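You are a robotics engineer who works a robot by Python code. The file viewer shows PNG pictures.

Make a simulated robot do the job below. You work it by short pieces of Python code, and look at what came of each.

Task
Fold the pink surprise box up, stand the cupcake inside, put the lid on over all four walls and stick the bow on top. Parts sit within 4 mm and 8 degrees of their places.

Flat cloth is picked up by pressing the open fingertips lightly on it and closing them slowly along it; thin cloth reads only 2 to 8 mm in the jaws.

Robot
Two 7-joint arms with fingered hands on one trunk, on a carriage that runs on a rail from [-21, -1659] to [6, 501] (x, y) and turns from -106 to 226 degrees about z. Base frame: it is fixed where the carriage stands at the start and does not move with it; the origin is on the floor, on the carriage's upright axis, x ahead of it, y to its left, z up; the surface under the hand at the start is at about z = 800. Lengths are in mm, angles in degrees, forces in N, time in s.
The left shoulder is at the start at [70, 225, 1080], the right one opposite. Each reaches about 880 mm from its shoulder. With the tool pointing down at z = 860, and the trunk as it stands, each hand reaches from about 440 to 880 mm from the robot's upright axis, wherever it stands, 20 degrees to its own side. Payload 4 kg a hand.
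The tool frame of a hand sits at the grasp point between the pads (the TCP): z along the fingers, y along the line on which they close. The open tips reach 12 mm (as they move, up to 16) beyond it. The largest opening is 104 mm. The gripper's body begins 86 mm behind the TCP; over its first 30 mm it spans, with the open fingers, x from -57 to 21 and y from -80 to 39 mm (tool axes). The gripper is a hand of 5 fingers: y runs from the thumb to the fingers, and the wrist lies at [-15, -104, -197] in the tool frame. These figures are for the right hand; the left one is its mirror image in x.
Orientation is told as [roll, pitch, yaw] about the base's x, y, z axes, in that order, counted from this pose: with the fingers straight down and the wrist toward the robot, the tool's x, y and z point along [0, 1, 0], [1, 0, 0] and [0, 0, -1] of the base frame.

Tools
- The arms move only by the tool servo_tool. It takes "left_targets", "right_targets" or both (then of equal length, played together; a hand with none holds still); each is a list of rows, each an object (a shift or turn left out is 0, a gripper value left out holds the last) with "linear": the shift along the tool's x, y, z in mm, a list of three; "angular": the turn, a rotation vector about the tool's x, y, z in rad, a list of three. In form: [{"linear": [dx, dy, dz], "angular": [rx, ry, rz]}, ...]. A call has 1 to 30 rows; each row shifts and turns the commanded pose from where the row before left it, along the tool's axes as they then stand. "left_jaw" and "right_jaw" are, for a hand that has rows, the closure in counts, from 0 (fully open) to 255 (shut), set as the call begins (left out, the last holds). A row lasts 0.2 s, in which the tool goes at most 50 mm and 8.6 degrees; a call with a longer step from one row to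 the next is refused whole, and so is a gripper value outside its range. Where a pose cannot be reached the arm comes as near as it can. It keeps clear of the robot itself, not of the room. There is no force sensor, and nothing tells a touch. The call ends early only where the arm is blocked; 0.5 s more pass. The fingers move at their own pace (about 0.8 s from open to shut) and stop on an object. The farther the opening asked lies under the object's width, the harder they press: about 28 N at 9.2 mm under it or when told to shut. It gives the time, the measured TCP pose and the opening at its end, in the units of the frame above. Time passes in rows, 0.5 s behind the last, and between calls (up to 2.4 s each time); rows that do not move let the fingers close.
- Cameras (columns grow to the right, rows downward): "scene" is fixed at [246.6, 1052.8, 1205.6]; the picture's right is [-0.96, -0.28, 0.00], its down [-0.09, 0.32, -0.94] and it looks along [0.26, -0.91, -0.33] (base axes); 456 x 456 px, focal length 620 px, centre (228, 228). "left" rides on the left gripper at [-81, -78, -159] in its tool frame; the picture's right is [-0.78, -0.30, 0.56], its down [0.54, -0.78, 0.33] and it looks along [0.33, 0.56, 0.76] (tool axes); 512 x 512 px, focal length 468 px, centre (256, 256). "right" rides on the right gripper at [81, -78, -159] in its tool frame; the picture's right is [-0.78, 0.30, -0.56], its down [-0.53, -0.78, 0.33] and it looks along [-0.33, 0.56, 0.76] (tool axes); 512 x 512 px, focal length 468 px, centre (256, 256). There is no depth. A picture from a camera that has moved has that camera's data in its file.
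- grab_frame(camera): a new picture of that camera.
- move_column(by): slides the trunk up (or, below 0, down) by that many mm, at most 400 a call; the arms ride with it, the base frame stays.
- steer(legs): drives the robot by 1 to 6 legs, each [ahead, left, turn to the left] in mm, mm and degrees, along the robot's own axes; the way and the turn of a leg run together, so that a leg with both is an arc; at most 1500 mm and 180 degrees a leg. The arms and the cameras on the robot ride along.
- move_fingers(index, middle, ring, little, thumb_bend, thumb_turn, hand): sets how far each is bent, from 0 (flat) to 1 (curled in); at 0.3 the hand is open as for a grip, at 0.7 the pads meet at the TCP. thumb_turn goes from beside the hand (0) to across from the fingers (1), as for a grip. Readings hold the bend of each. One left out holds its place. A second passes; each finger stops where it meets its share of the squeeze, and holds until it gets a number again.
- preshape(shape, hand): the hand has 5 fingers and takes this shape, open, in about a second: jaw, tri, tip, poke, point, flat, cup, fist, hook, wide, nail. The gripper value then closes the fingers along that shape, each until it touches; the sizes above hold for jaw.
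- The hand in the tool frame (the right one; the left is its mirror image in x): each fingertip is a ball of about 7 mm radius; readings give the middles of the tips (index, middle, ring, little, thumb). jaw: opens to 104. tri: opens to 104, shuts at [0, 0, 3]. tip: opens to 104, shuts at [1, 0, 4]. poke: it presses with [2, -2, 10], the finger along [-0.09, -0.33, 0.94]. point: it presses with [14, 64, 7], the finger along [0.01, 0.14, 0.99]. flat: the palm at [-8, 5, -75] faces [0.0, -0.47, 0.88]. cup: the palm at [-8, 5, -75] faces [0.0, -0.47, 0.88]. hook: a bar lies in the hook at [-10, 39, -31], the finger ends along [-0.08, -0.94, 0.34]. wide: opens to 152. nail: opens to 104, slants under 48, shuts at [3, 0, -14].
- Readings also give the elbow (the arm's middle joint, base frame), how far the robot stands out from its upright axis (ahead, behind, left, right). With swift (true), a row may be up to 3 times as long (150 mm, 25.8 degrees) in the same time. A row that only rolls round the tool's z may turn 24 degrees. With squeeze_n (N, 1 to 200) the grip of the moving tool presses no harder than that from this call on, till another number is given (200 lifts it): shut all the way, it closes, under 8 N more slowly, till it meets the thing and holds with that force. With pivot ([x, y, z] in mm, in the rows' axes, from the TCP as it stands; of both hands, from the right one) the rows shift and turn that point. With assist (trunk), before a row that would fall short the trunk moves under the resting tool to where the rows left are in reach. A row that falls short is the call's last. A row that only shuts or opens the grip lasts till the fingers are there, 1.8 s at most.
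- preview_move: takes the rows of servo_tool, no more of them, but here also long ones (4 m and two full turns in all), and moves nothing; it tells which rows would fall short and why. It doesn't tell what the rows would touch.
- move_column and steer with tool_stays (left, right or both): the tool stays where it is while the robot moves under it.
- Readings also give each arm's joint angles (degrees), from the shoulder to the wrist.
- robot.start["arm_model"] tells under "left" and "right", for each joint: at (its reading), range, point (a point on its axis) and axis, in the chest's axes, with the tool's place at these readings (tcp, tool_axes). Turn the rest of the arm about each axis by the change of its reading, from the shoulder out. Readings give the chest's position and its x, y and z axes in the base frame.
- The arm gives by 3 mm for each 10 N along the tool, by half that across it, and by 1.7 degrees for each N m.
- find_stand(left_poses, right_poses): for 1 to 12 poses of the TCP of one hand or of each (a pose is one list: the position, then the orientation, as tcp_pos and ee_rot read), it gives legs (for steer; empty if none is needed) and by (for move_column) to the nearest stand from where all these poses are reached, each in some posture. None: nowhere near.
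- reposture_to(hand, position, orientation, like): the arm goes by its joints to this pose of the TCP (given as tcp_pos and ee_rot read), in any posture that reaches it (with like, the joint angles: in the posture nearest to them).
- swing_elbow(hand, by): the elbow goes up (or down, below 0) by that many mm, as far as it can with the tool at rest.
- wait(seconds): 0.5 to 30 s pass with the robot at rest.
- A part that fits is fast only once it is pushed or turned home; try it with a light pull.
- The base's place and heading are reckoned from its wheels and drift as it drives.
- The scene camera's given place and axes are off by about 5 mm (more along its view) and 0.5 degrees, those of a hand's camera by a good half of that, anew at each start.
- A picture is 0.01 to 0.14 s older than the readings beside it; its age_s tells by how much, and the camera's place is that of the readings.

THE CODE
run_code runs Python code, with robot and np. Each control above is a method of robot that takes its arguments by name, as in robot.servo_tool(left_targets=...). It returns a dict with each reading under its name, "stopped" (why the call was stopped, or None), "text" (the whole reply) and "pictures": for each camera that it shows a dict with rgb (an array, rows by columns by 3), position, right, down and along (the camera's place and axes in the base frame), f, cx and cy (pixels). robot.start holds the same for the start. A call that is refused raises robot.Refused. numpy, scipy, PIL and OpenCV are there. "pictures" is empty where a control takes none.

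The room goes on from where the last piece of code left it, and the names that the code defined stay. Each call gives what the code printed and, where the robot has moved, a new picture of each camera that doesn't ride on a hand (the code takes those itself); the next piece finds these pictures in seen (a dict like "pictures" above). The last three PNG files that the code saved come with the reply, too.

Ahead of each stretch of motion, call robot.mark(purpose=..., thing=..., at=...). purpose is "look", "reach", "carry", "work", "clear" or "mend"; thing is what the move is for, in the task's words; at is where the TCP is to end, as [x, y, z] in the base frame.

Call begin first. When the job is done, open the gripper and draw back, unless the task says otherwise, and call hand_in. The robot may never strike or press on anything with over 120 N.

Request:
begin()

```text
The code runs in /workdir/runs/start0.
time_s: 0.0
left_tcp_pos: [356.6, 513.6, 1025.0]
left_ee_rot: [0.0, -0.1, -0.1]
left_finger_gap: 103.7
left_shape: jaw
left_bend: [0.3, 0.3, 0.3, 0.3, 0.3, 0.97]
left_fingertips: [[-7.0, 57.4, 3.2], [10.1, 58.9, 4.8], [28.8, 59.8, -0.5], [43.2, 56.9, -18.3], [1.3, -59.4, 1.9]]
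left_joint angles: [-23.3, 69.7, 69.5, 116.6, 84.5, -101.3, 7.5]
left_elbow: [38.5, 547.9, 985.5]
right_tcp_pos: [624.0, 25.4, 1030.5]
right_ee_rot: [0.1, 0.1, -0.1]
right_finger_gap: 103.6
right_shape: jaw
right_bend: [0.3, 0.3, 0.3, 0.3, 0.3, 0.97]
right_fingertips: [[6.2, 58.0, 3.5], [-10.2, 59.6, 3.5], [-27.6, 58.0, 0.0], [-43.3, 56.5, -19.0], [0.9, -58.9, 2.5]]
right_joint angles: [99.1, 11.4, -77.0, 80.6, -118.0, 91.9, -114.4]
right_elbow: [402.1, -271.2, 1137.5]
trunk travel left (down, up): [-575.0, 365.0]
robot x, y, heading: [1.5, 0.9, 0.1]
stands out: [700.0, 228.0, 722.0, 1881.0]
chest position: [0.6, -0.4, 1080.9]
chest axes: [[1.0, 0.0, 0.0], [0.0, 1.0, 0.0], [0.0, 0.0, 1.0]]
at 0 s; pictures: scene
```

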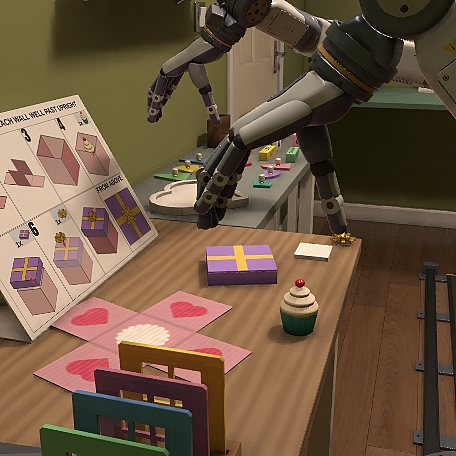

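```python
from PIL import Image
import json
def save(p,name,scale=1):
    im=Image.fromarray(np.asarray(p['rgb']).astype(np.uint8))
    if scale!=1: im=im.resize((int(im.width*scale),int(im.height*scale)),Image.LANCZOS)
    im.save(name)
P={}
for c in ['scene','left','right']:
    r=robot.grab_frame(camera=c)
    p=r['pictures'][c]; P[c]=p
    print(c,{k:v for k,v in p.items() if k!='rgb'})
    save(p,c+'0.png',2)
print(robot.start.keys())
print(robot.start['arm_model'])
```

```text
scene {'position': array([ 246.6, 1052.8, 1205.6]), 'right': array([-0.9605, -0.2784,  0.    ]), 'down': array([-0.0913,  0.315 , -0.9447]), 'along': array([ 0.263 , -0.9073, -0.328 ]), 'f': 619.5, 'cx': 228.0, 'cy': 228.0, 'age_s': 0.09}
left {'position': array([ 276.4,  433.7, 1184.1]), 'right': array([-0.2964, -0.7754, -0.5576]), 'down': array([-0.7764,  0.5356, -0.3322]), 'along': array([ 0.5562,  0.3345, -0.7607]), 'f': 468.4, 'cx': 256.0, 'cy': 256.0, 'age_s': 0.035}
right {'position': array([ 546.4,  105.6, 1189.5]), 'right': array([ 0.2963, -0.7764,  0.5561]), 'down': array([-0.7764, -0.535 , -0.3332]), 'along': array([ 0.5562, -0.3329, -0.7614]), 'f': 468.4, 'cx': 256.0, 'cy': 256.0, 'age_s': 0.038}
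dict_keys(['stopped', 'text', 'time_s', 'left_tcp_pos', 'left_ee_rot', 'left_finger_gap', 'left_shape', 'left_bend', 'left_fingertips', 'left_joint angles', 'left_elbow', 'right_tcp_pos', 'right_ee_rot', 'right_finger_gap', 'right_shape', 'right_bend', 'right_fingertips', 'right_joint angles', 'right_elbow', 'trunk travel left (down, up)', 'robot x, y, heading', 'stands out', 'chest position', 'chest axes', 'pictures', 'arm_model'])
{'left': {'at': [-23.25, 69.69, 69.55, 116.55, 84.48, -101.27, 7.49], 'range': [[-66.0, 170.0], [-23.0, 147.0], [-147.0, 147.0], [2.0, 144.0], [-164.0, 164.0], [-115.0, 115.0], [-172.0, 172.0]], 'point': [[70.0, 155.0, 0.0], [70.0, 225.0, 0.0], [56.0, 320.7, -32.5], [36.8, 550.4, -95.0], [107.7, 556.9, -18.8], [251.1, 529.0, 142.5], [284.2, 529.0, 98.6]], 'axis': [[0.0, -1.0, 0.0], [0.9188, 0.0, -0.3948], [0.137, -0.9378, 0.3189], [0.7315, -0.1213, -0.671], [-0.6587, 0.1284, -0.7414], [-0.1049, -0.9914, -0.0785], [-0.6019, 0.0005, 0.7986]], 'slides': [False, False, False, False, False, False, False], 'tcp': [355.5, 513.9, -54.8], 'tool_axes': [[0.0008, 1.0, 0.0], [1.0, -0.0008, 0.0001], [0.0001, 0.0, -1.0]]}, 'right': {'at': [99.15, 11.44, -76.98, 80.64, -118.02, 91.89, -114.42], 'range': [[-66.0, 170.0], [-23.0, 147.0], [-147.0, 147.0], [2.0, 144.0], [-164.0, 164.0], [-115.0, 115.0], [-172.0, 172.0]], 'point': [[70.0, -155.0, 0.0], [70.0, -225.0, 0.0], [168.7, -245.2, 15.9], [402.1, -273.3, 58.1], [452.5, -187.2, 88.5], [519.9, 10.9, 148.3], [553.0, 10.9, 104.4]], 'axis': [[0.0, -1.0, 0.0], [0.159, 0.0, -0.9873], [0.9677, -0.1983, 0.1559], [-0.199, -0.2208, 0.9548], [0.3102, 0.91, 0.2751], [-0.7272, 0.4135, -0.548], [0.6019, 0.0001, -0.7986]], 'slides': [False, False, False, False, False, False, False], 'tcp': [624.4, 25.9, -48.9], 'tool_axes':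 [[0.0, 1.0, 0.0001], [1.0, 0.0, 0.0], [0.0, 0.0001, -1.0]]}}
at 4 s; pictures: scene0.png, left0.png, right0.png
```

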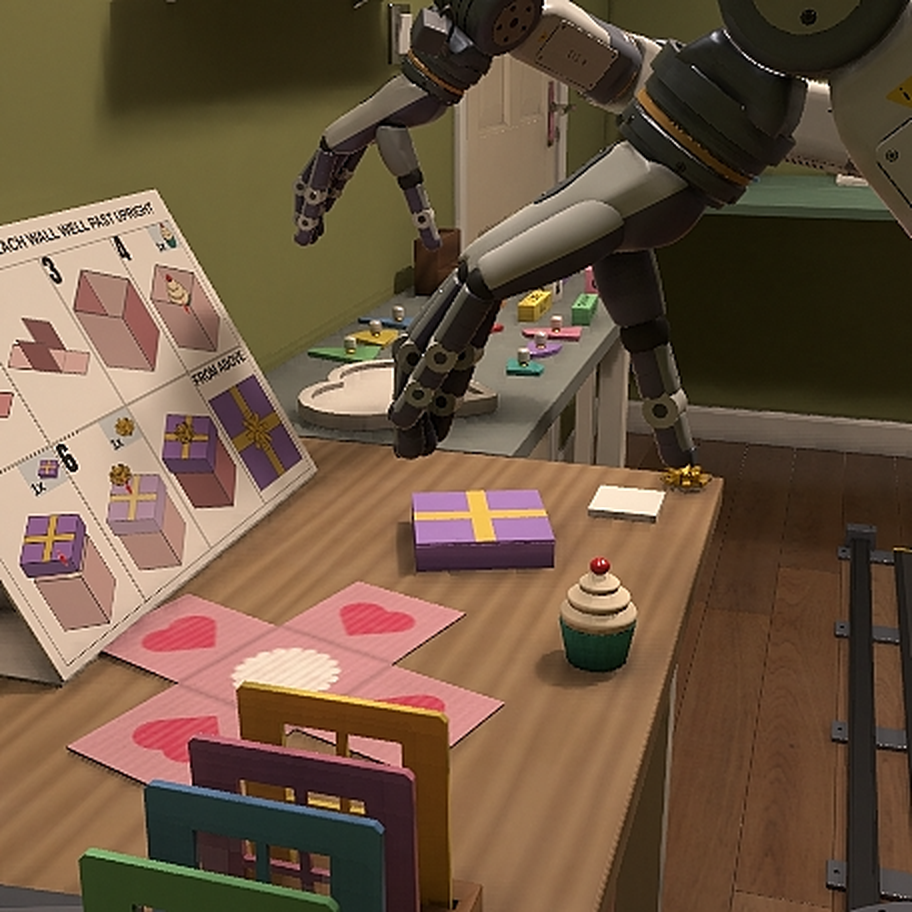

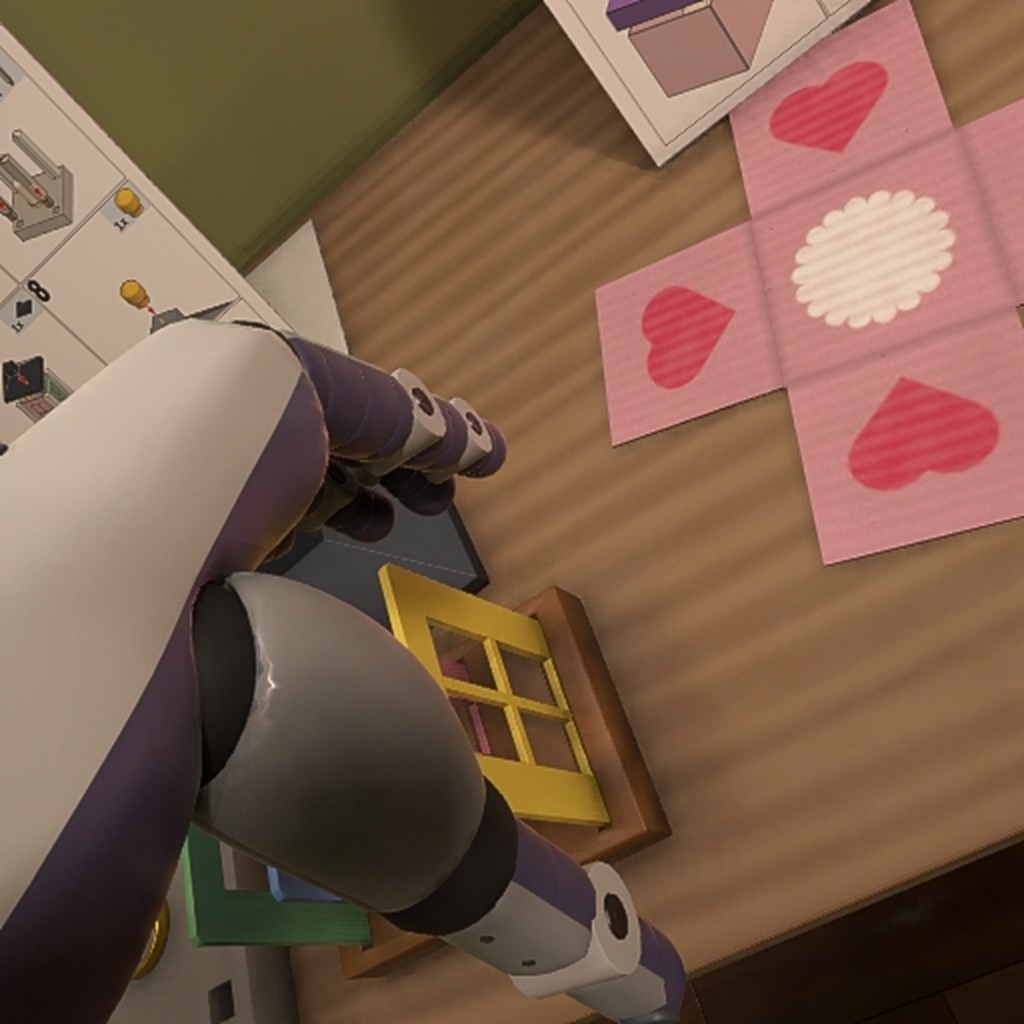

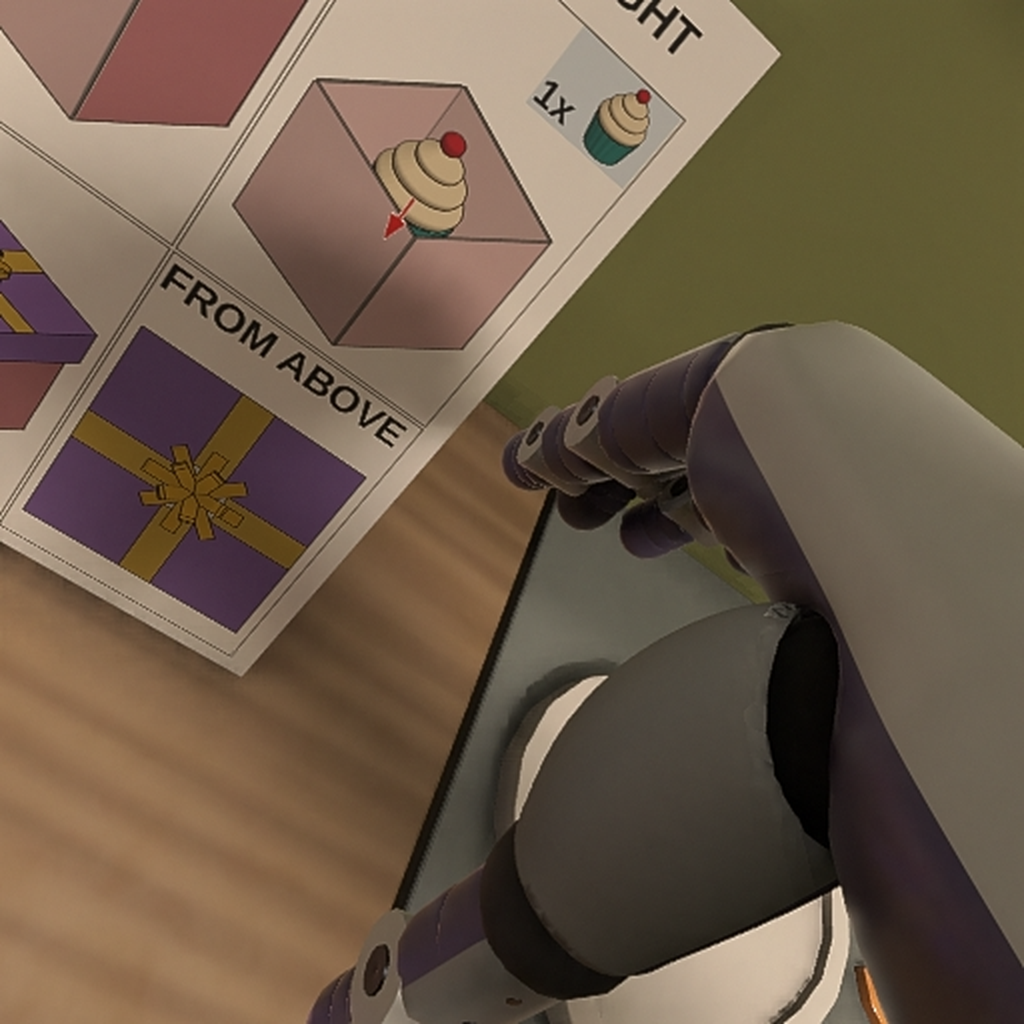

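```python
def ray(p,u,v):
    d=np.array(p['along'])+np.array(p['right'])*(u-p['cx'])/p['f']+np.array(p['down'])*(v-p['cy'])/p['f']
    return np.array(p['position'],float),d/np.linalg.norm(d)
def hit(p,u,v,z=800):
    o,d=ray(p,u,v); return o+d*(z-o[2])/d[2]
def proj(p,X):
    X=np.asarray(X,float)-np.array(p['position'])
    z=X@np.array(p['along'])
    return np.stack([p['cx']+p['f']*(X@np.array(p['right']))/z,p['cy']+p['f']*(X@np.array(p['down']))/z],-1)
def tri(obs):
    A=np.zeros((3,3));b=np.zeros(3)
    for p,u,v in obs:
        o,d=ray(p,u,v);M=np.eye(3)-np.outer(d,d);A+=M;b+=M@o
    X=np.linalg.solve(A,b)
    return X,[np.round(proj(p,X)-[u,v],1) for p,u,v in obs]
def crop(p,box,name,s=6):
    im=Image.fromarray(np.asarray(p['rgb']).astype(np.uint8)).crop(box)
    im=im.resize((im.width*s,im.height*s),Image.BICUBIC); im.save(name)
np.set_printoptions(precision=1,suppress=True)
# average multiple frames
def avg(c,n=6):
    fr=[robot.grab_frame(camera=c)['pictures'][c] for i in range(n)]
    p=dict(fr[-1]); p['rgb']=np.mean([np.asarray(f['rgb'],float) for f in fr],0).round().astype(np.uint8)
    return p
S0=avg('scene',4); L0=P['left']; R0=P['right']
crop(S0,(190,220,370,350),'a.png',6)
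crop(S0,(0,80,180,350),'b.png',4)
crop(S0,(20,280,260,410),'c.png',5)
for n,(u,v) in dict(a=(596,290),b=(612,445),c=(787,388),d=(826,564),e=(751,220),f=(956,128),g=(910,0),h=(1018,307)).items():
    print(n,hit(L0,u/2,v/2))
for n,(u,v) in dict(a=(67,746),b=(175,683),c=(103,652),d=(190,594),e=(276,624),f=(360,582),g=(466,613),h=(392,664),i=(504,705)).items():
    print(n,hit(S0,u/2,v/2))
```

```text
a [650.9 506.1 800. ]
b [556.2 536.6 800. ]
c [525.9 449.4 800. ]
d [440.9 475.2 800. ]
e [623.6 419.2 800. ]
f [593.6 324.6 800. ]
g [678.7 298.3 800. ]
h [496.2 355.4 800. ]
a [647.8 501.7 800. ]
b [622.3 416.2 800. ]
c [690.2 391.7 800. ]
d [676.4 292.2 800. ]
e [593.6 319.9 800. ]
f [560.4 236.3 800. ]
g [467.4 265.  800. ]
h [494.4 352.6 800. ]
i [409.1 383.3 800. ]
at 7 s; pictures: a.png, b.png, c.png
```

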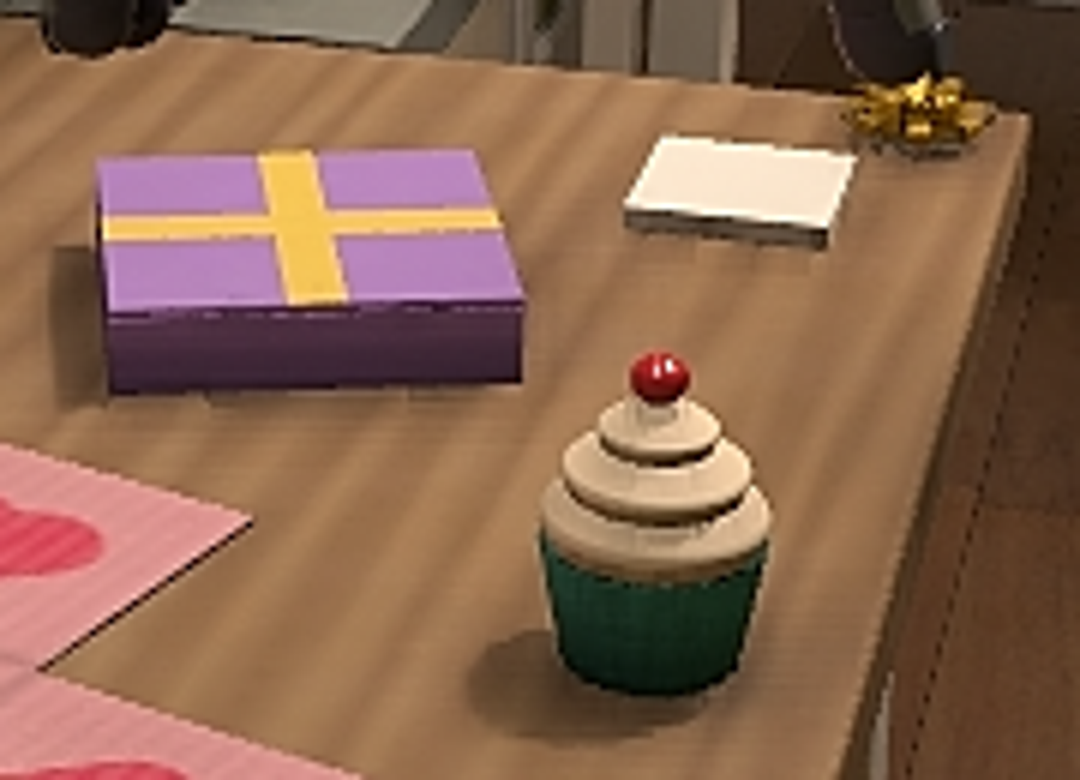

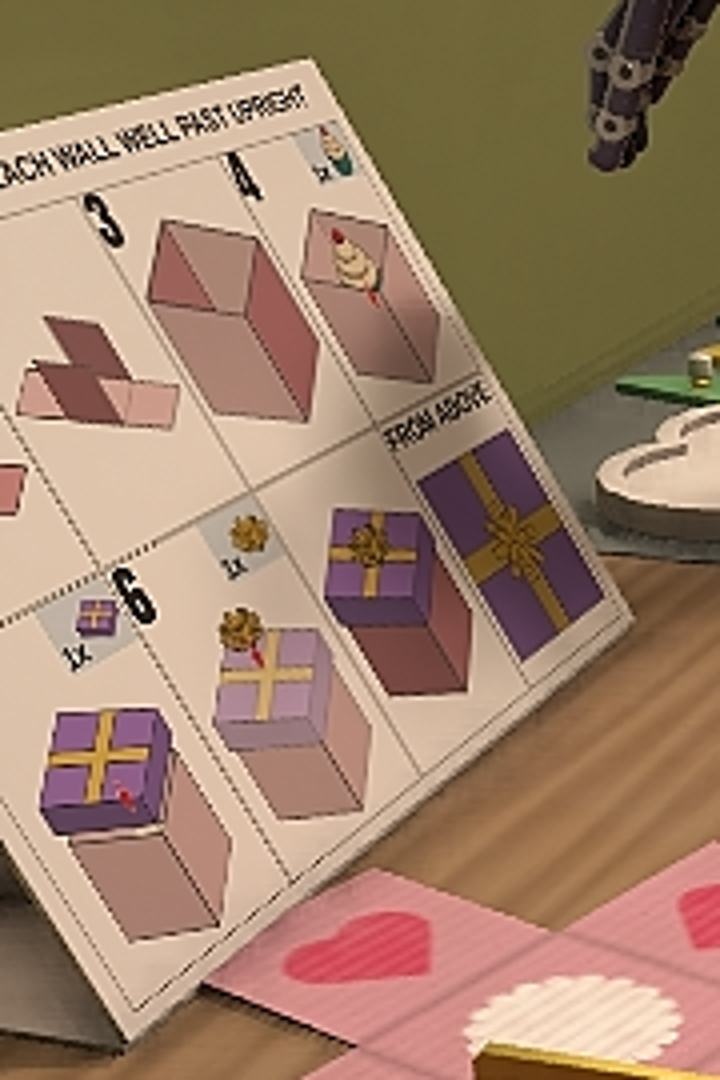

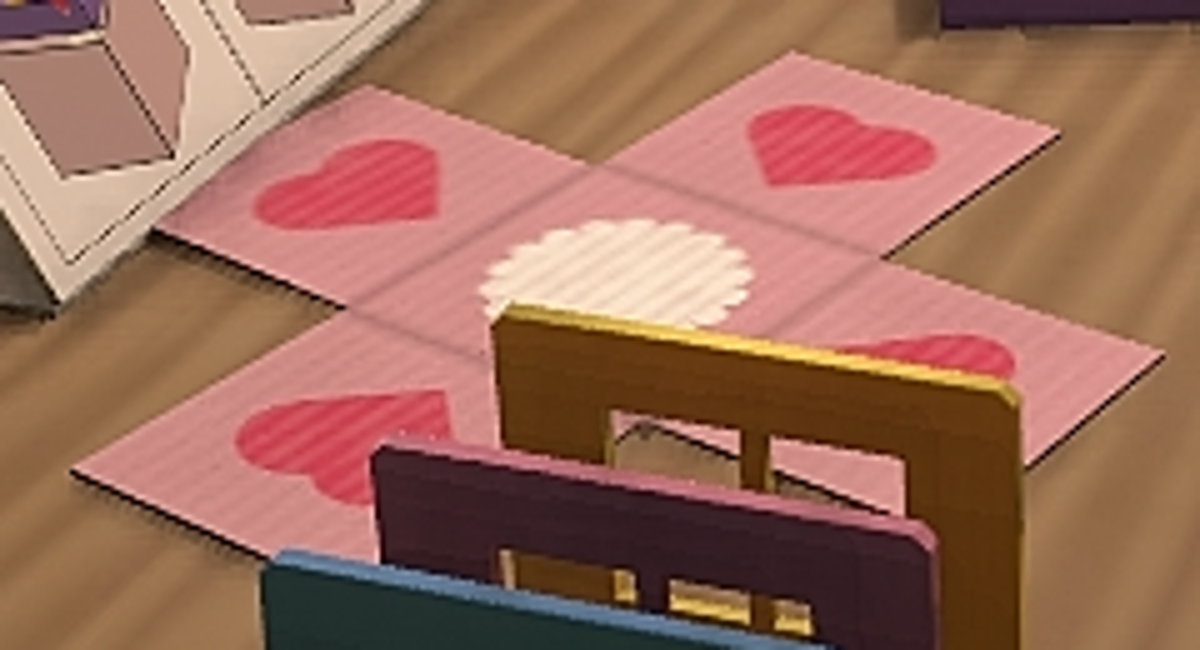

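```python
L0=avg('left',4)
crop(L0,(280,0,512,300),'a.png',4)
crop(L0,(310,0,470,120),'b.png',7)
crop(S0,(20,290,120,400),'c.png',10)
```

```text
at 9 s; pictures: a.png, b.png, c.png
```

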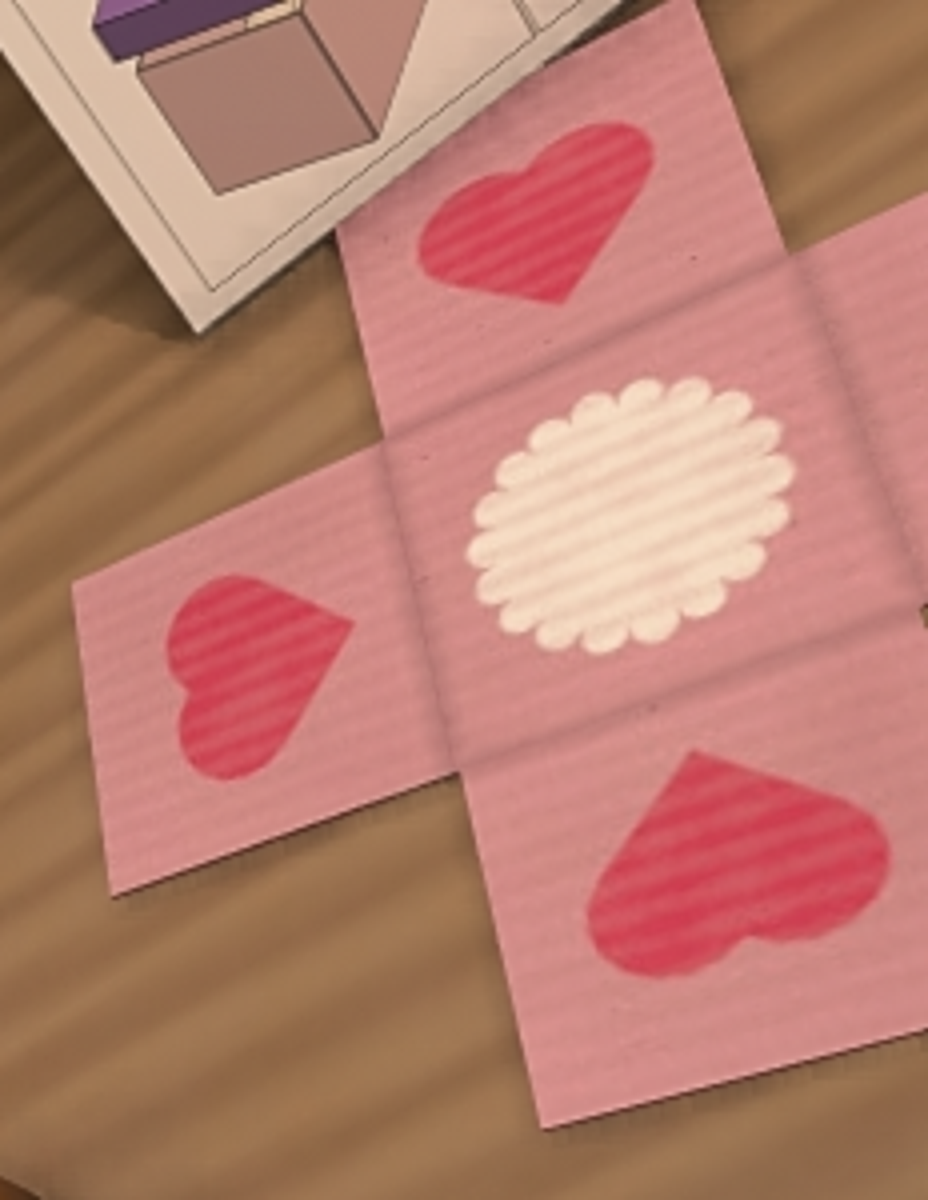

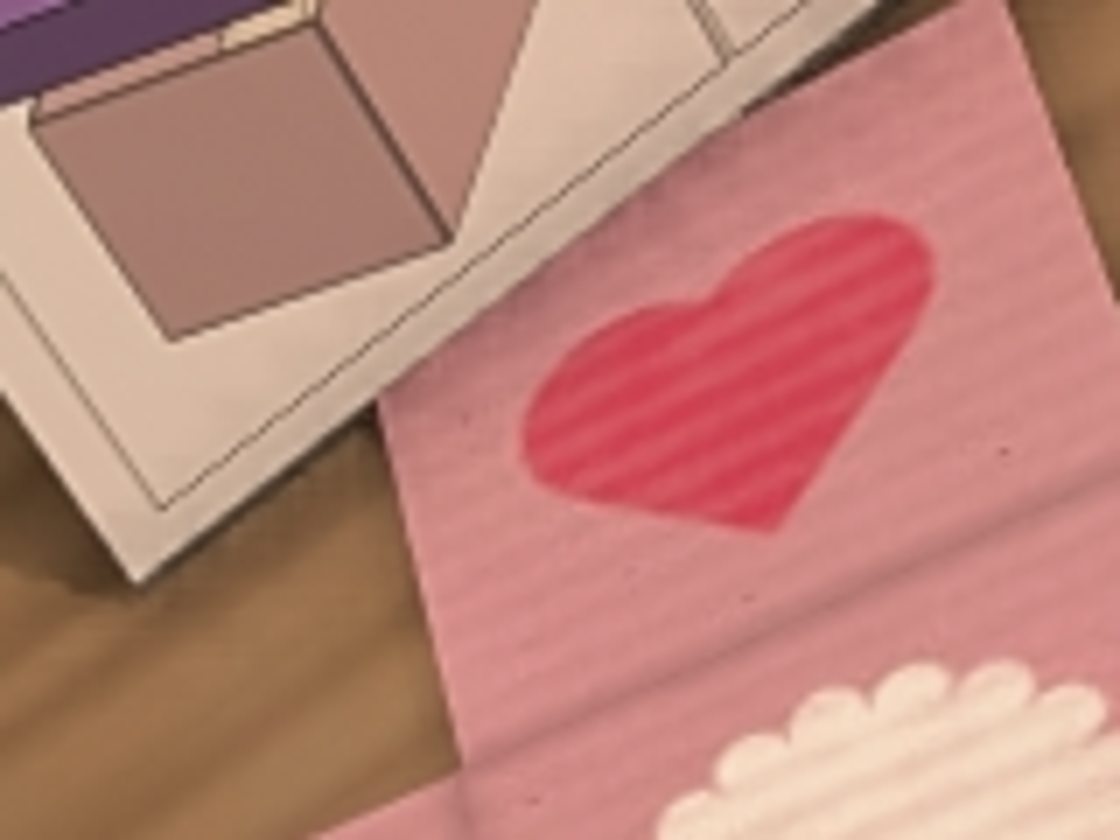

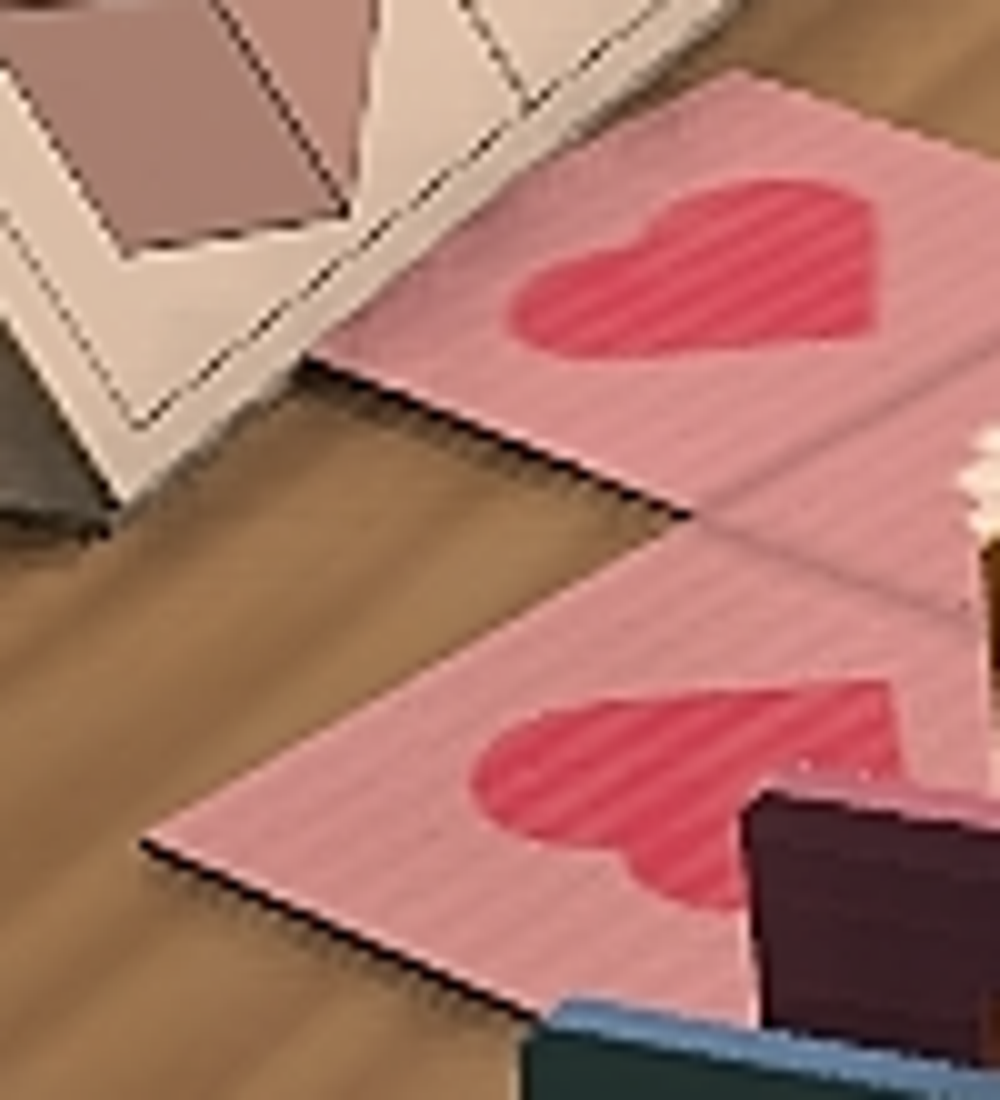

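```python
import cv2
from scipy.ndimage import map_coordinates, gaussian_filter
from scipy.optimize import least_squares
from scipy.spatial.transform import Rotation as Rot
def pinkness(p):
    a=np.asarray(p['rgb'],float); return a[...,2]*1.0+0.3*a[...,0]-0.6*a[...,1]
def edge_pts(img,A,B,n=20,w=3,t0=0.1,t1=0.9):
    A=np.array(A,float);B=np.array(B,float);d=(B-A)/np.linalg.norm(B-A);nr=np.array([-d[1],d[0]])
    out=[]
    s=np.arange(-w,w+.01,0.1)
    for t in np.linspace(t0,t1,n):
        c=A+(B-A)*t
        pr=np.zeros(len(s))
        for k in (-1,0,1):
            q=c[None]+s[:,None]*nr+k*d
            pr+=map_coordinates(img,[q[:,1]-.5,q[:,0]-.5],order=3,mode='nearest')
        lo,hi=pr[:8].mean(),pr[-8:].mean()
        if lo>hi: # bright first
            mid=(lo+min(hi,pr.min()))/2 if False else (lo+hi)/2
            i=np.argmax(pr<mid)
        else:
            mid=(lo+hi)/2; i=len(pr)-1-np.argmax(pr[::-1]<mid)
        out.append(c+s[i]*nr)
    return np.array(out)
Lp={k:np.array(v)/2 for k,v in dict(a=(596,290),b=(612,447),c=(790,386),d=(830,564),e=(752,220),f=(957,128),g=(906,-4),h=(1020,303),fl=(728,115),nr=(1024,514),fr=(1024,100),go=(832,32)).items()}
Sp={k:np.array(v)/2 for k,v in dict(a=(68,748),a2=(148,782),e=(179,683),fl=(102,652),g=(188,594),f=(278,625),rf=(357,580),rn=(465,613),h=(393,663),nr=(506,702),nr2=(452,745)).items()}
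# edges: (flap, which) flap order: 0 far(+u),1 left(+v),2 near(-u),3 right(-v); which: 'o' outer, '+' side ccw, '-' side cw
EL=[('a','b',1,'o'),('b','c',1,'+'),('e','a',1,'-'),('c','d',2,'-'),('d','nr',2,'o'),('e','fl',0,'+'),('f','g',0,'-'),('go','g',0,'o'),('f','fr',3,'+')]
ES=[('a','a2',1,'o'),('e','a',1,'-'),('e','fl',0,'+'),('f','g',0,'-'),('f','rf',3,'+'),('rf','rn',3,'o'),('rn','h',3,'-'),('h','nr',2,'+'),('nr','nr2',2,'o')]
obs=[]
for p,pts,E,ci in ((L0,Lp,EL,0),(S0,Sp,ES,1)):
    im=pinkness(p)
    for A,B,fl,wh in E:
        obs.append((ci,fl,wh,edge_pts(im,pts[A],pts[B])))
def adj(p,d):
    R=Rot.from_rotvec(np.radians(d[3:])).as_matrix()
    q=dict(p); q['position']=np.array(p['position'])+d[:3]
    for k in ('right','down','along'): q[k]=R@np.array(p[k])
    return q
def flap_corners(cx,cy,yaw,z,a,w,h,th,i):
    ps=np.radians(yaw+90*i); u=np.array([np.cos(ps),np.sin(ps),0]);v=np.array([-np.sin(ps),np.cos(ps),0])
    c=np.array([cx,cy,z])+a*u; e=u*np.cos(np.radians(th))+np.array([0,0,1])*np.sin(np.radians(th))
    return c-w*v,c-w*v+h*e,c+w*v+h*e,c+w*v
def res(x):
    cams=[adj(L0,x[11:17]),adj(S0,x[17:23])]
    r=[]
    for ci,fl,wh,pts in obs:
        q=flap_corners(*x[:7],x[7+fl],fl)
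        A,B={'-':(q[0],q[1]),'o':(q[1],q[2]),'+':(q[2],q[3])}[wh]
        A,B=proj(cams[ci],A),proj(cams[ci],B);d=(B-A)/np.linalg.norm(B-A)
        r+=list(((pts-A)@np.array([-d[1],d[0]]))/0.7)
    r+=list(x[11:14]/3)+list(x[14:17]/.3)+list(x[17:20]/5)+list(x[20:23]/.5)+[(x[3]-801)/5]
    return np.array(r)
x0=np.r_[560,386,-17.3,801,50,50,90,0,0,0,0,np.zeros(12)]
s=least_squares(res,x0,loss='soft_l1')
np.set_printoptions(precision=2,suppress=True)
print(s.x[:11],s.x[11:17],s.x[17:],np.std(s.fun))
print(np.sqrt(np.diag(np.linalg.inv(s.jac.T@s.jac)))[:11])
print([np.round(np.abs(s.fun[i*20:i*20+20]).mean(),2) for i in range(len(obs))])
```

```text
[547.17 386.76 -16.96 796.47   6.19  48.61 133.3   -0.11   0.03   1.54
   0.6 ] [ 1.01  0.85  1.39  0.03  1.69 -0.21] [-3.15 -2.54 -0.14  0.01  1.04  0.2 ] 0.5475094078933948
[ 4.49  3.95  0.31  4.51 38.47  0.5  38.54  0.31  0.24  0.46  0.25]
[np.float64(0.29), np.float64(0.54), np.float64(0.46), np.float64(0.05), np.float64(0.1), np.float64(0.35), np.float64(0.23), np.float64(1.01), np.float64(0.06), np.float64(0.27), np.float64(0.13), np.float64(0.1), np.float64(0.17), np.float64(0.09), np.float64(0.35), np.float64(0.08), np.float64(0.15), np.float64(0.04)]
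at 9 s; pictures: none, as the robot has not moved
```

```python
def res2(x):
    r=res(x); return np.r_[r,(x[4]-x[5])/0.3]
s=least_squares(res2,x0,loss='soft_l1')
print(s.x[:11],s.x[11:17],s.x[17:],np.std(s.fun))
print(np.sqrt(np.diag(np.linalg.inv(s.jac.T@s.jac)))[:11])
print([float(np.round(np.abs(s.fun[i*20:i*20+20]).mean(),2)) for i in range(len(obs))])
im=cv2.resize(np.asarray(L0['rgb']).astype(np.uint8),None,fx=4,fy=4,interpolation=cv2.INTER_CUBIC)
for ci,fl,wh,pts in obs:
    if ci==0:
        for q in pts: cv2.circle(im,tuple(int(v) for v in q*4),2,(0,0,255),-1)
Image.fromarray(im[:1200,1120:]).save('a.png')
# other things from scene
def sc(u,v,z=800): return hit(S0,190+u/6,220+v/6,z)
print('lid bottom',sc(110,395),sc(521,382))
for z in (822,825,828): print(z,sc(103,311,z),sc(524,298,z),sc(473,150,z),sc(97,157,z))
print('cup front',sc(648,693),'bow',sc(915,150),'card',sc(625,228),sc(827,248))
print('table',sc(1030,115),sc(845,770),sc(200,30))
print('board',tri([(L0,330,83),(S0,32,341)]),tri([(R0,121,338),(S0,158,235)]),tri([(R0,390,27),(S0,78,95)]))
```

```text
[548.18 387.32 -16.92 797.58  48.65  48.66  90.85  -0.2   -0.06   1.87
   0.58] [ 0.86  0.69  1.46  0.1   1.52 -0.17] [-2.58 -2.02 -0.84 -0.02  0.88  0.16] 0.5399499824836128
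[4.33 3.78 0.29 4.15 0.56 0.47 0.9  0.34 0.3  0.41 0.31]
[0.27, 0.6, 0.47, 0.1, 0.1, 0.47, 0.28, 1.02, 0.06, 0.21, 0.1, 0.16, 0.24, 0.09, 0.29, 0.07, 0.3, 0.04]
lid bottom [524.32 205.86 800.  ] [422.52 167.76 800.  ]
822 [527.22 202.08 822.  ] [423.31 162.93 822.  ] [460.32  58.9  822.  ] [563.85  94.89 822.  ]
825 [525.02 208.74 825.  ] [421.93 169.89 825.  ] [458.65  66.68 825.  ] [561.36 102.38 825.  ]
828 [522.83 215.39 828.  ] [420.55 176.85 828.  ] [456.98  74.45 828.  ] [558.88 109.87 828.  ]
cup front [360.9  323.86 800.  ] bow [341.68 -36.04 800.  ] card [415.88  52.46 800.  ] [357.2  51.5 800. ]
table [310.21 -77.72 800.  ] [314.66 345.22 800.  ] [586.05 -84.31 800.  ]
board (array([689.57, 441.08, 805.04]), [array([0.8, 1.2]), array([-0.9, -0.9])]) (array([679.65,  27.05, 806.99]), [array([ 0.7, -3. ]), array([1.3, 0.3])]) (array([ 831.84,   23.16, 1064.93]), [array([-1.8,  2.3]), array([-0.5, -0.7])])
at 9 s; pictures: a.png
```

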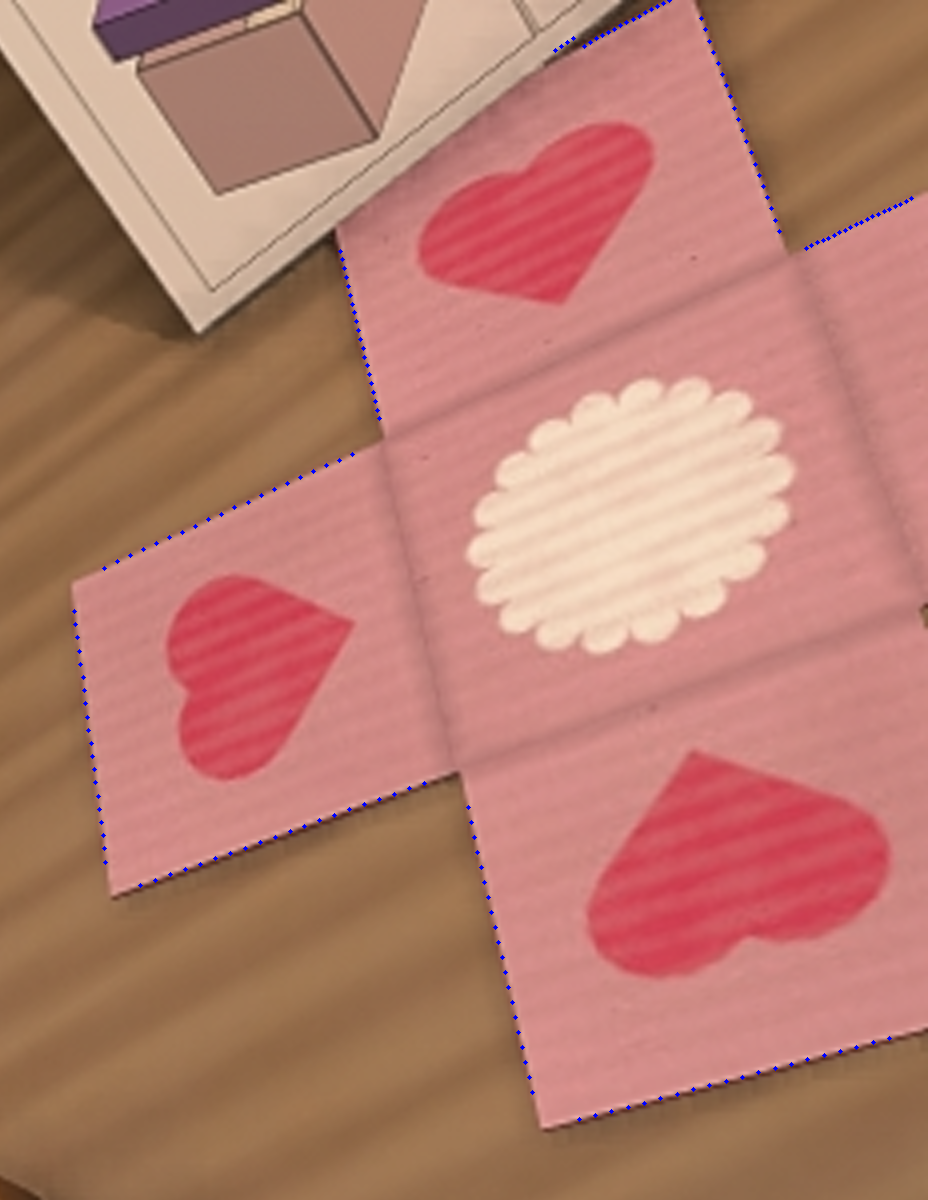

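```python
crop(L0,(150,170,280,290),'a.png',8)
crop(S0,(180,110,370,250),'b.png',6)
crop(S0,(130,0,260,135),'c.png',8)
def lc(u,v,z=800): return hit(L0,u/2,v/2,z)
print('rack',lc(555,587,820),lc(670,835,820),lc(345,978,820),'yellow top',tri([(L0,388/2,565/2),(S0,242/2,682/2)]))
print('dark',lc(490,583),lc(455,505),'table edge',lc(690,975),lc(1024,833))
help(robot.servo_tool)
```

```text
rack [491.59 586.79 820.  ] [365.99 579.59 820.  ] [374.56 759.3  820.  ] yellow top (array([477.49, 604.43, 926.07]), [array([0.3, 0.5]), array([-0.4, -0.3])])
dark [527.06 629.19 800.  ] [584.   633.99 800.  ] table edge [319.68 602.08 800.  ] [318.14 464.39 800.  ]
Help on function call in module __main__:

call(**given)
at 9 s; pictures: a.png, b.png, c.png
```

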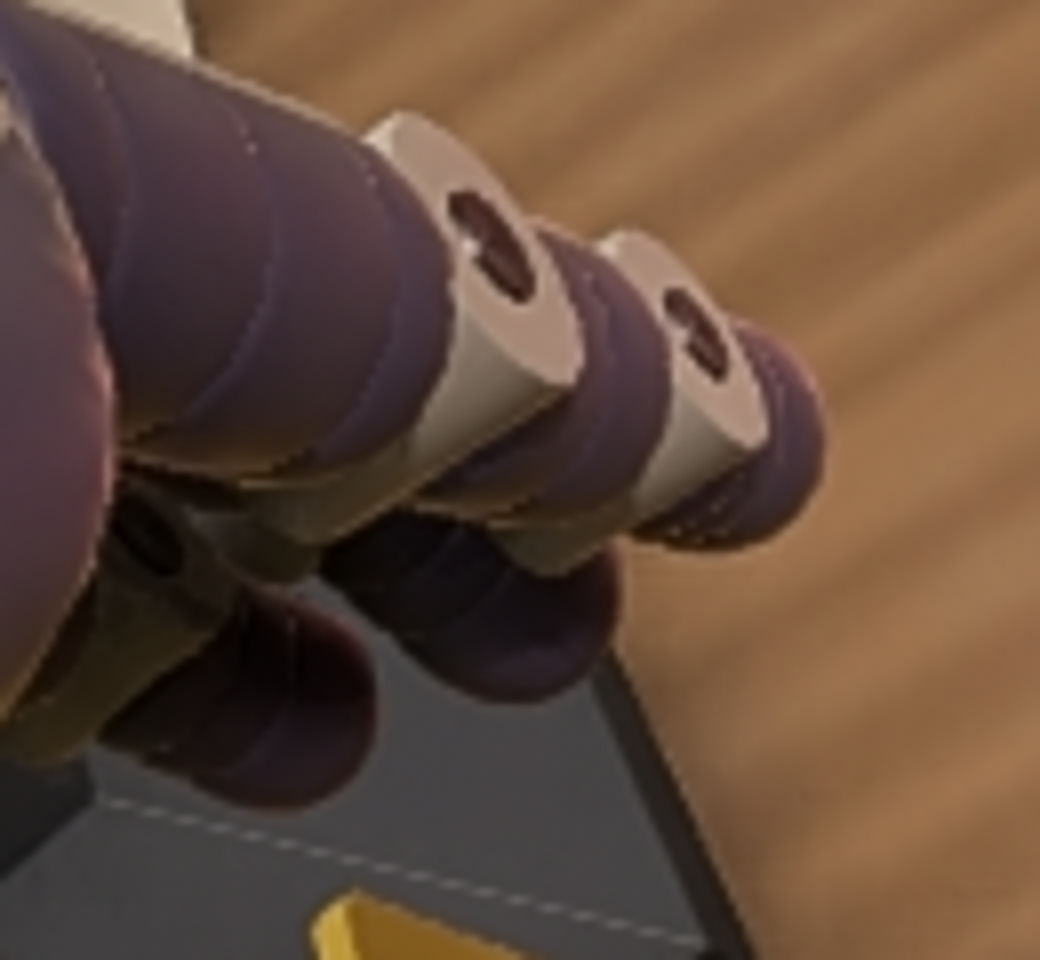

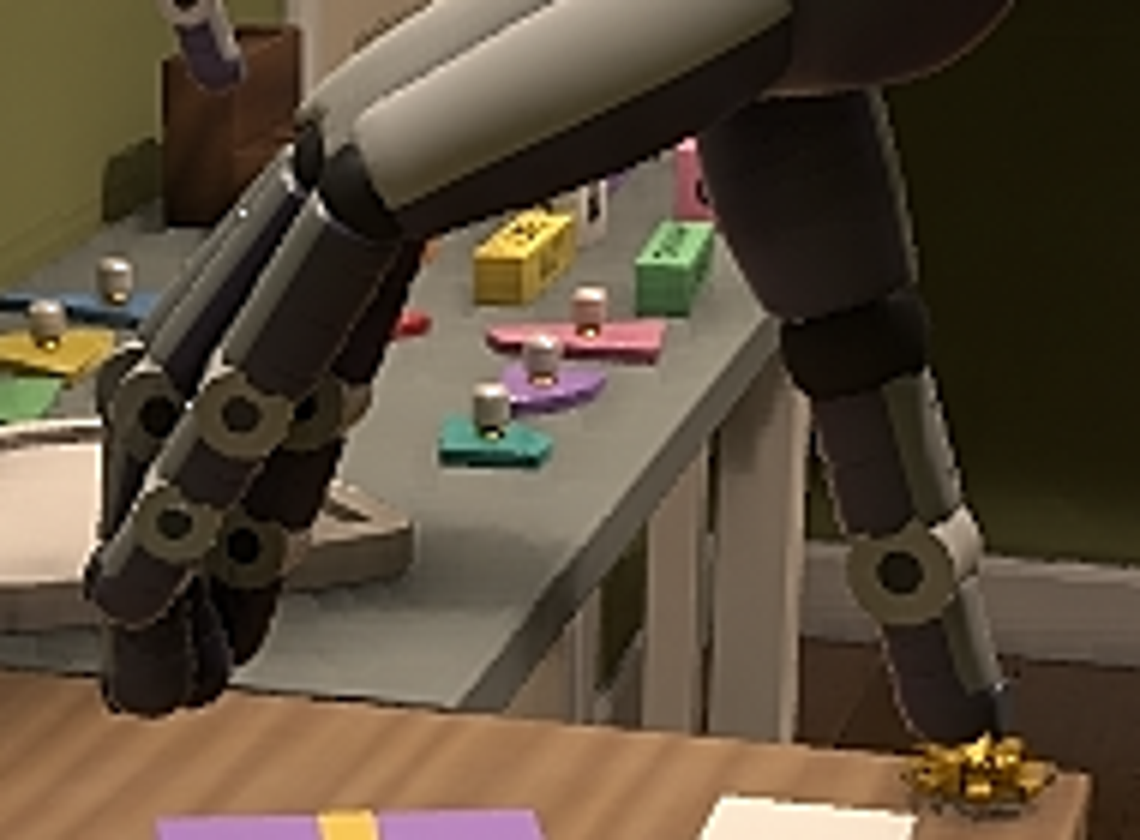

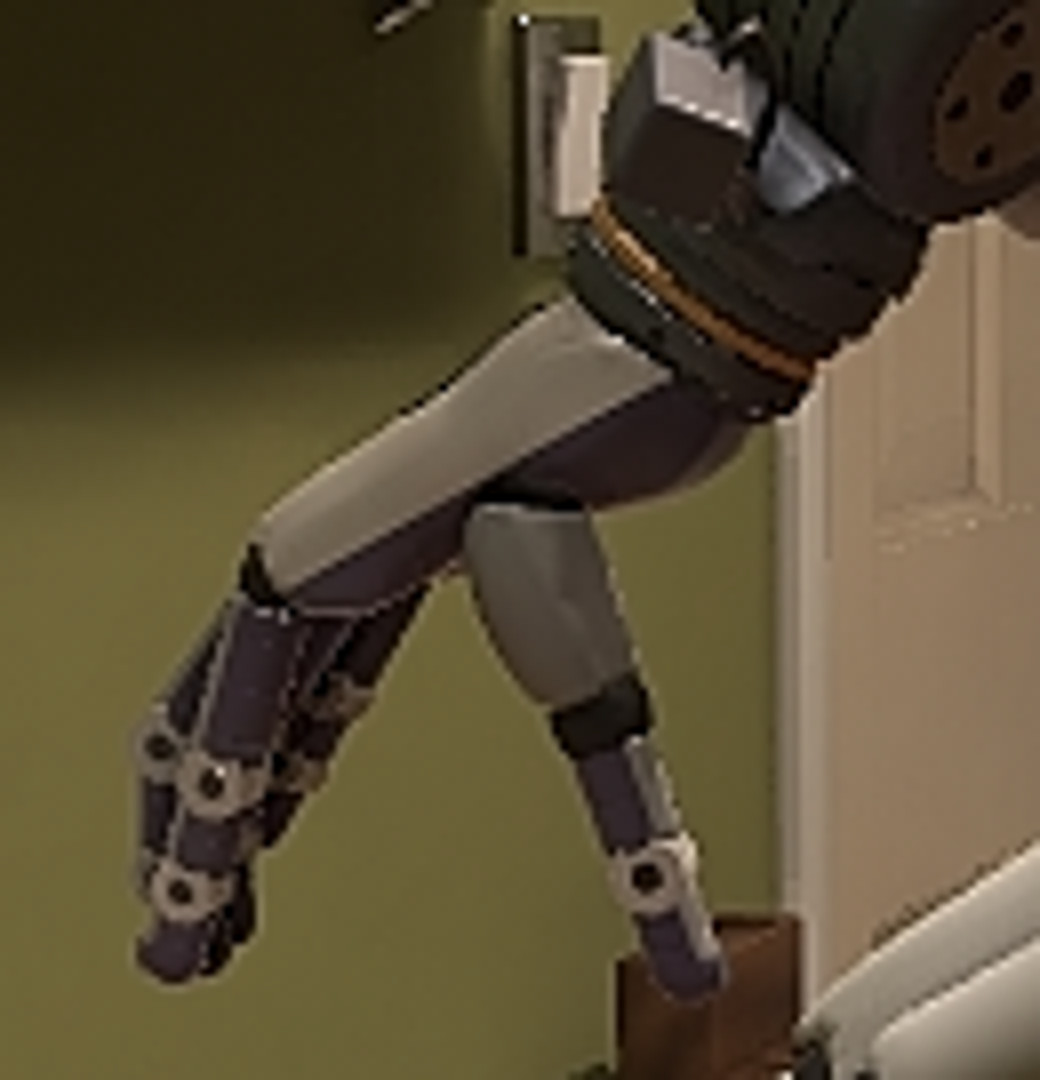

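```python
R00=np.array([[0,1,0],[1,0,0],[0,0,-1.]]).T
def rot(rpy): return Rot.from_euler('xyz',rpy,degrees=True).as_matrix()@R00
def rpy(R): return Rot.from_matrix(R@R00.T).as_euler('xyz',degrees=True)
st=robot.start
def tool_hit(p,u,v,hand,xt,state):
    T=np.array(state[hand+'_tcp_pos']);R=rot(state[hand+'_ee_rot'])
    o,d=ray(p,u,v);o=R.T@(o-T);d=R.T@d
    return o+d*(xt-o[0])/d[0]
for n,(u,v,xt) in dict(mcp=(275,580,16),pip=(212,783,16),dip=(181,890,15),tip=(167,950,7),tcmc=(525,500,5),tmcp=(603,715,3),tip_=(647,877,9),ttip=(688,965,1),palm=(400,590,10),wr=(690,290,-15)).items():
    print(n,tool_hit(S0,130+u/8,v/8,'right',xt,st))
for n,(u,v,xt) in dict(tcmc=(790,95,0),tmcp=(853,350,0),tip_=(898,572,8),ttip=(953,700,1),nail=(1005,720,1),lmcp=(365,190,45),lpip=(240,415,52),ldip=(175,522,52),ltip=(130,585,43)).items():
    print(n,tool_hit(S0,180+u/6,110+v/6,'left',xt,st))
print(proj(S0,np.array(st['right_tcp_pos'])+np.array(st['right_fingertips'])@rot(st['right_ee_rot']).T)*8-[1040,0])
print(proj(S0,np.array(st['left_tcp_pos'])+np.array(st['left_fingertips'])@rot(st['left_ee_rot']).T)*6-[1080,660])
print(st['text'])
```

```text
mcp [ 16.    28.61 -79.14]
pip [ 16.    44.86 -35.92]
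dip [ 15.    53.56 -12.39]
tip [ 7.   60.92  2.26]
tcmc [  5.   -24.22 -95.9 ]
tmcp [  3.   -40.29 -51.57]
tip_ [  9.   -51.72 -18.51]
ttip [  1.   -58.27   1.25]
palm [ 10.     2.54 -77.17]
wr [ -15.    -54.82 -137.91]
tcmc [  0.   -29.62 -87.52]
tmcp [  0.   -40.71 -50.28]
tip_ [  8.   -50.12 -19.11]
ttip [  1.   -58.68   2.43]
nail [  1.   -66.61   4.84]
lmcp [ 45.    22.18 -79.16]
lpip [ 52.    38.29 -47.49]
ldip [ 52.    48.08 -30.95]
ltip [ 43.    58.07 -17.93]
[[180.68 955.81]
 [202.55 944.26]
 [237.98 917.54]
 [267.01 824.49]
 [690.86 971.03]]
[[234.15 622.34]
 [193.24 663.1 ]
 [150.2  666.86]
 [136.97 583.82]
 [957.78 697.93]]
time_s: 0.0
left_tcp_pos: [356.6, 513.6, 1025.0]
left_ee_rot: [0.0, -0.1, -0.1]
left_finger_gap: 103.7
left_shape: jaw
left_bend: [0.3, 0.3, 0.3, 0.3, 0.3, 0.97]
left_fingertips: [[-7.0, 57.4, 3.2], [10.1, 58.9, 4.8], [28.8, 59.8, -0.5], [43.2, 56.9, -18.3], [1.3, -59.4, 1.9]]
left_joint angles: [-23.3, 69.7, 69.5, 116.6, 84.5, -101.3, 7.5]
left_elbow: [38.5, 547.9, 985.5]
right_tcp_pos: [624.0, 25.4, 1030.5]
right_ee_rot: [0.1, 0.1, -0.1]
right_finger_gap: 103.6
right_shape: jaw
right_bend: [0.3, 0.3, 0.3, 0.3, 0.3, 0.97]
right_fingertips: [[6.2, 58.0, 3.5], [-10.2, 59.6, 3.5], [-27.6, 58.0, 0.0], [-43.3, 56.5, -19.0], [0.9, -58.9, 2.5]]
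right_joint angles: [99.1, 11.4, -77.0, 80.6, -118.0, 91.9, -114.4]
right_elbow: [402.1, -271.2, 1137.5]
trunk travel left (down, up): [-575.0, 365.0]
robot x, y, heading: [1.5, 0.9, 0.1]
stands out: [700.0, 228.0, 722.0, 1881.0]
chest position: [0.6, -0.4, 1080.9]
chest axes: [[1.0, 0.0, 0.0], [0.0, 1.0, 0.0], [0.0, 0.0, 1.0]]
at 9 s; pictures: none, as the robot has not moved
```

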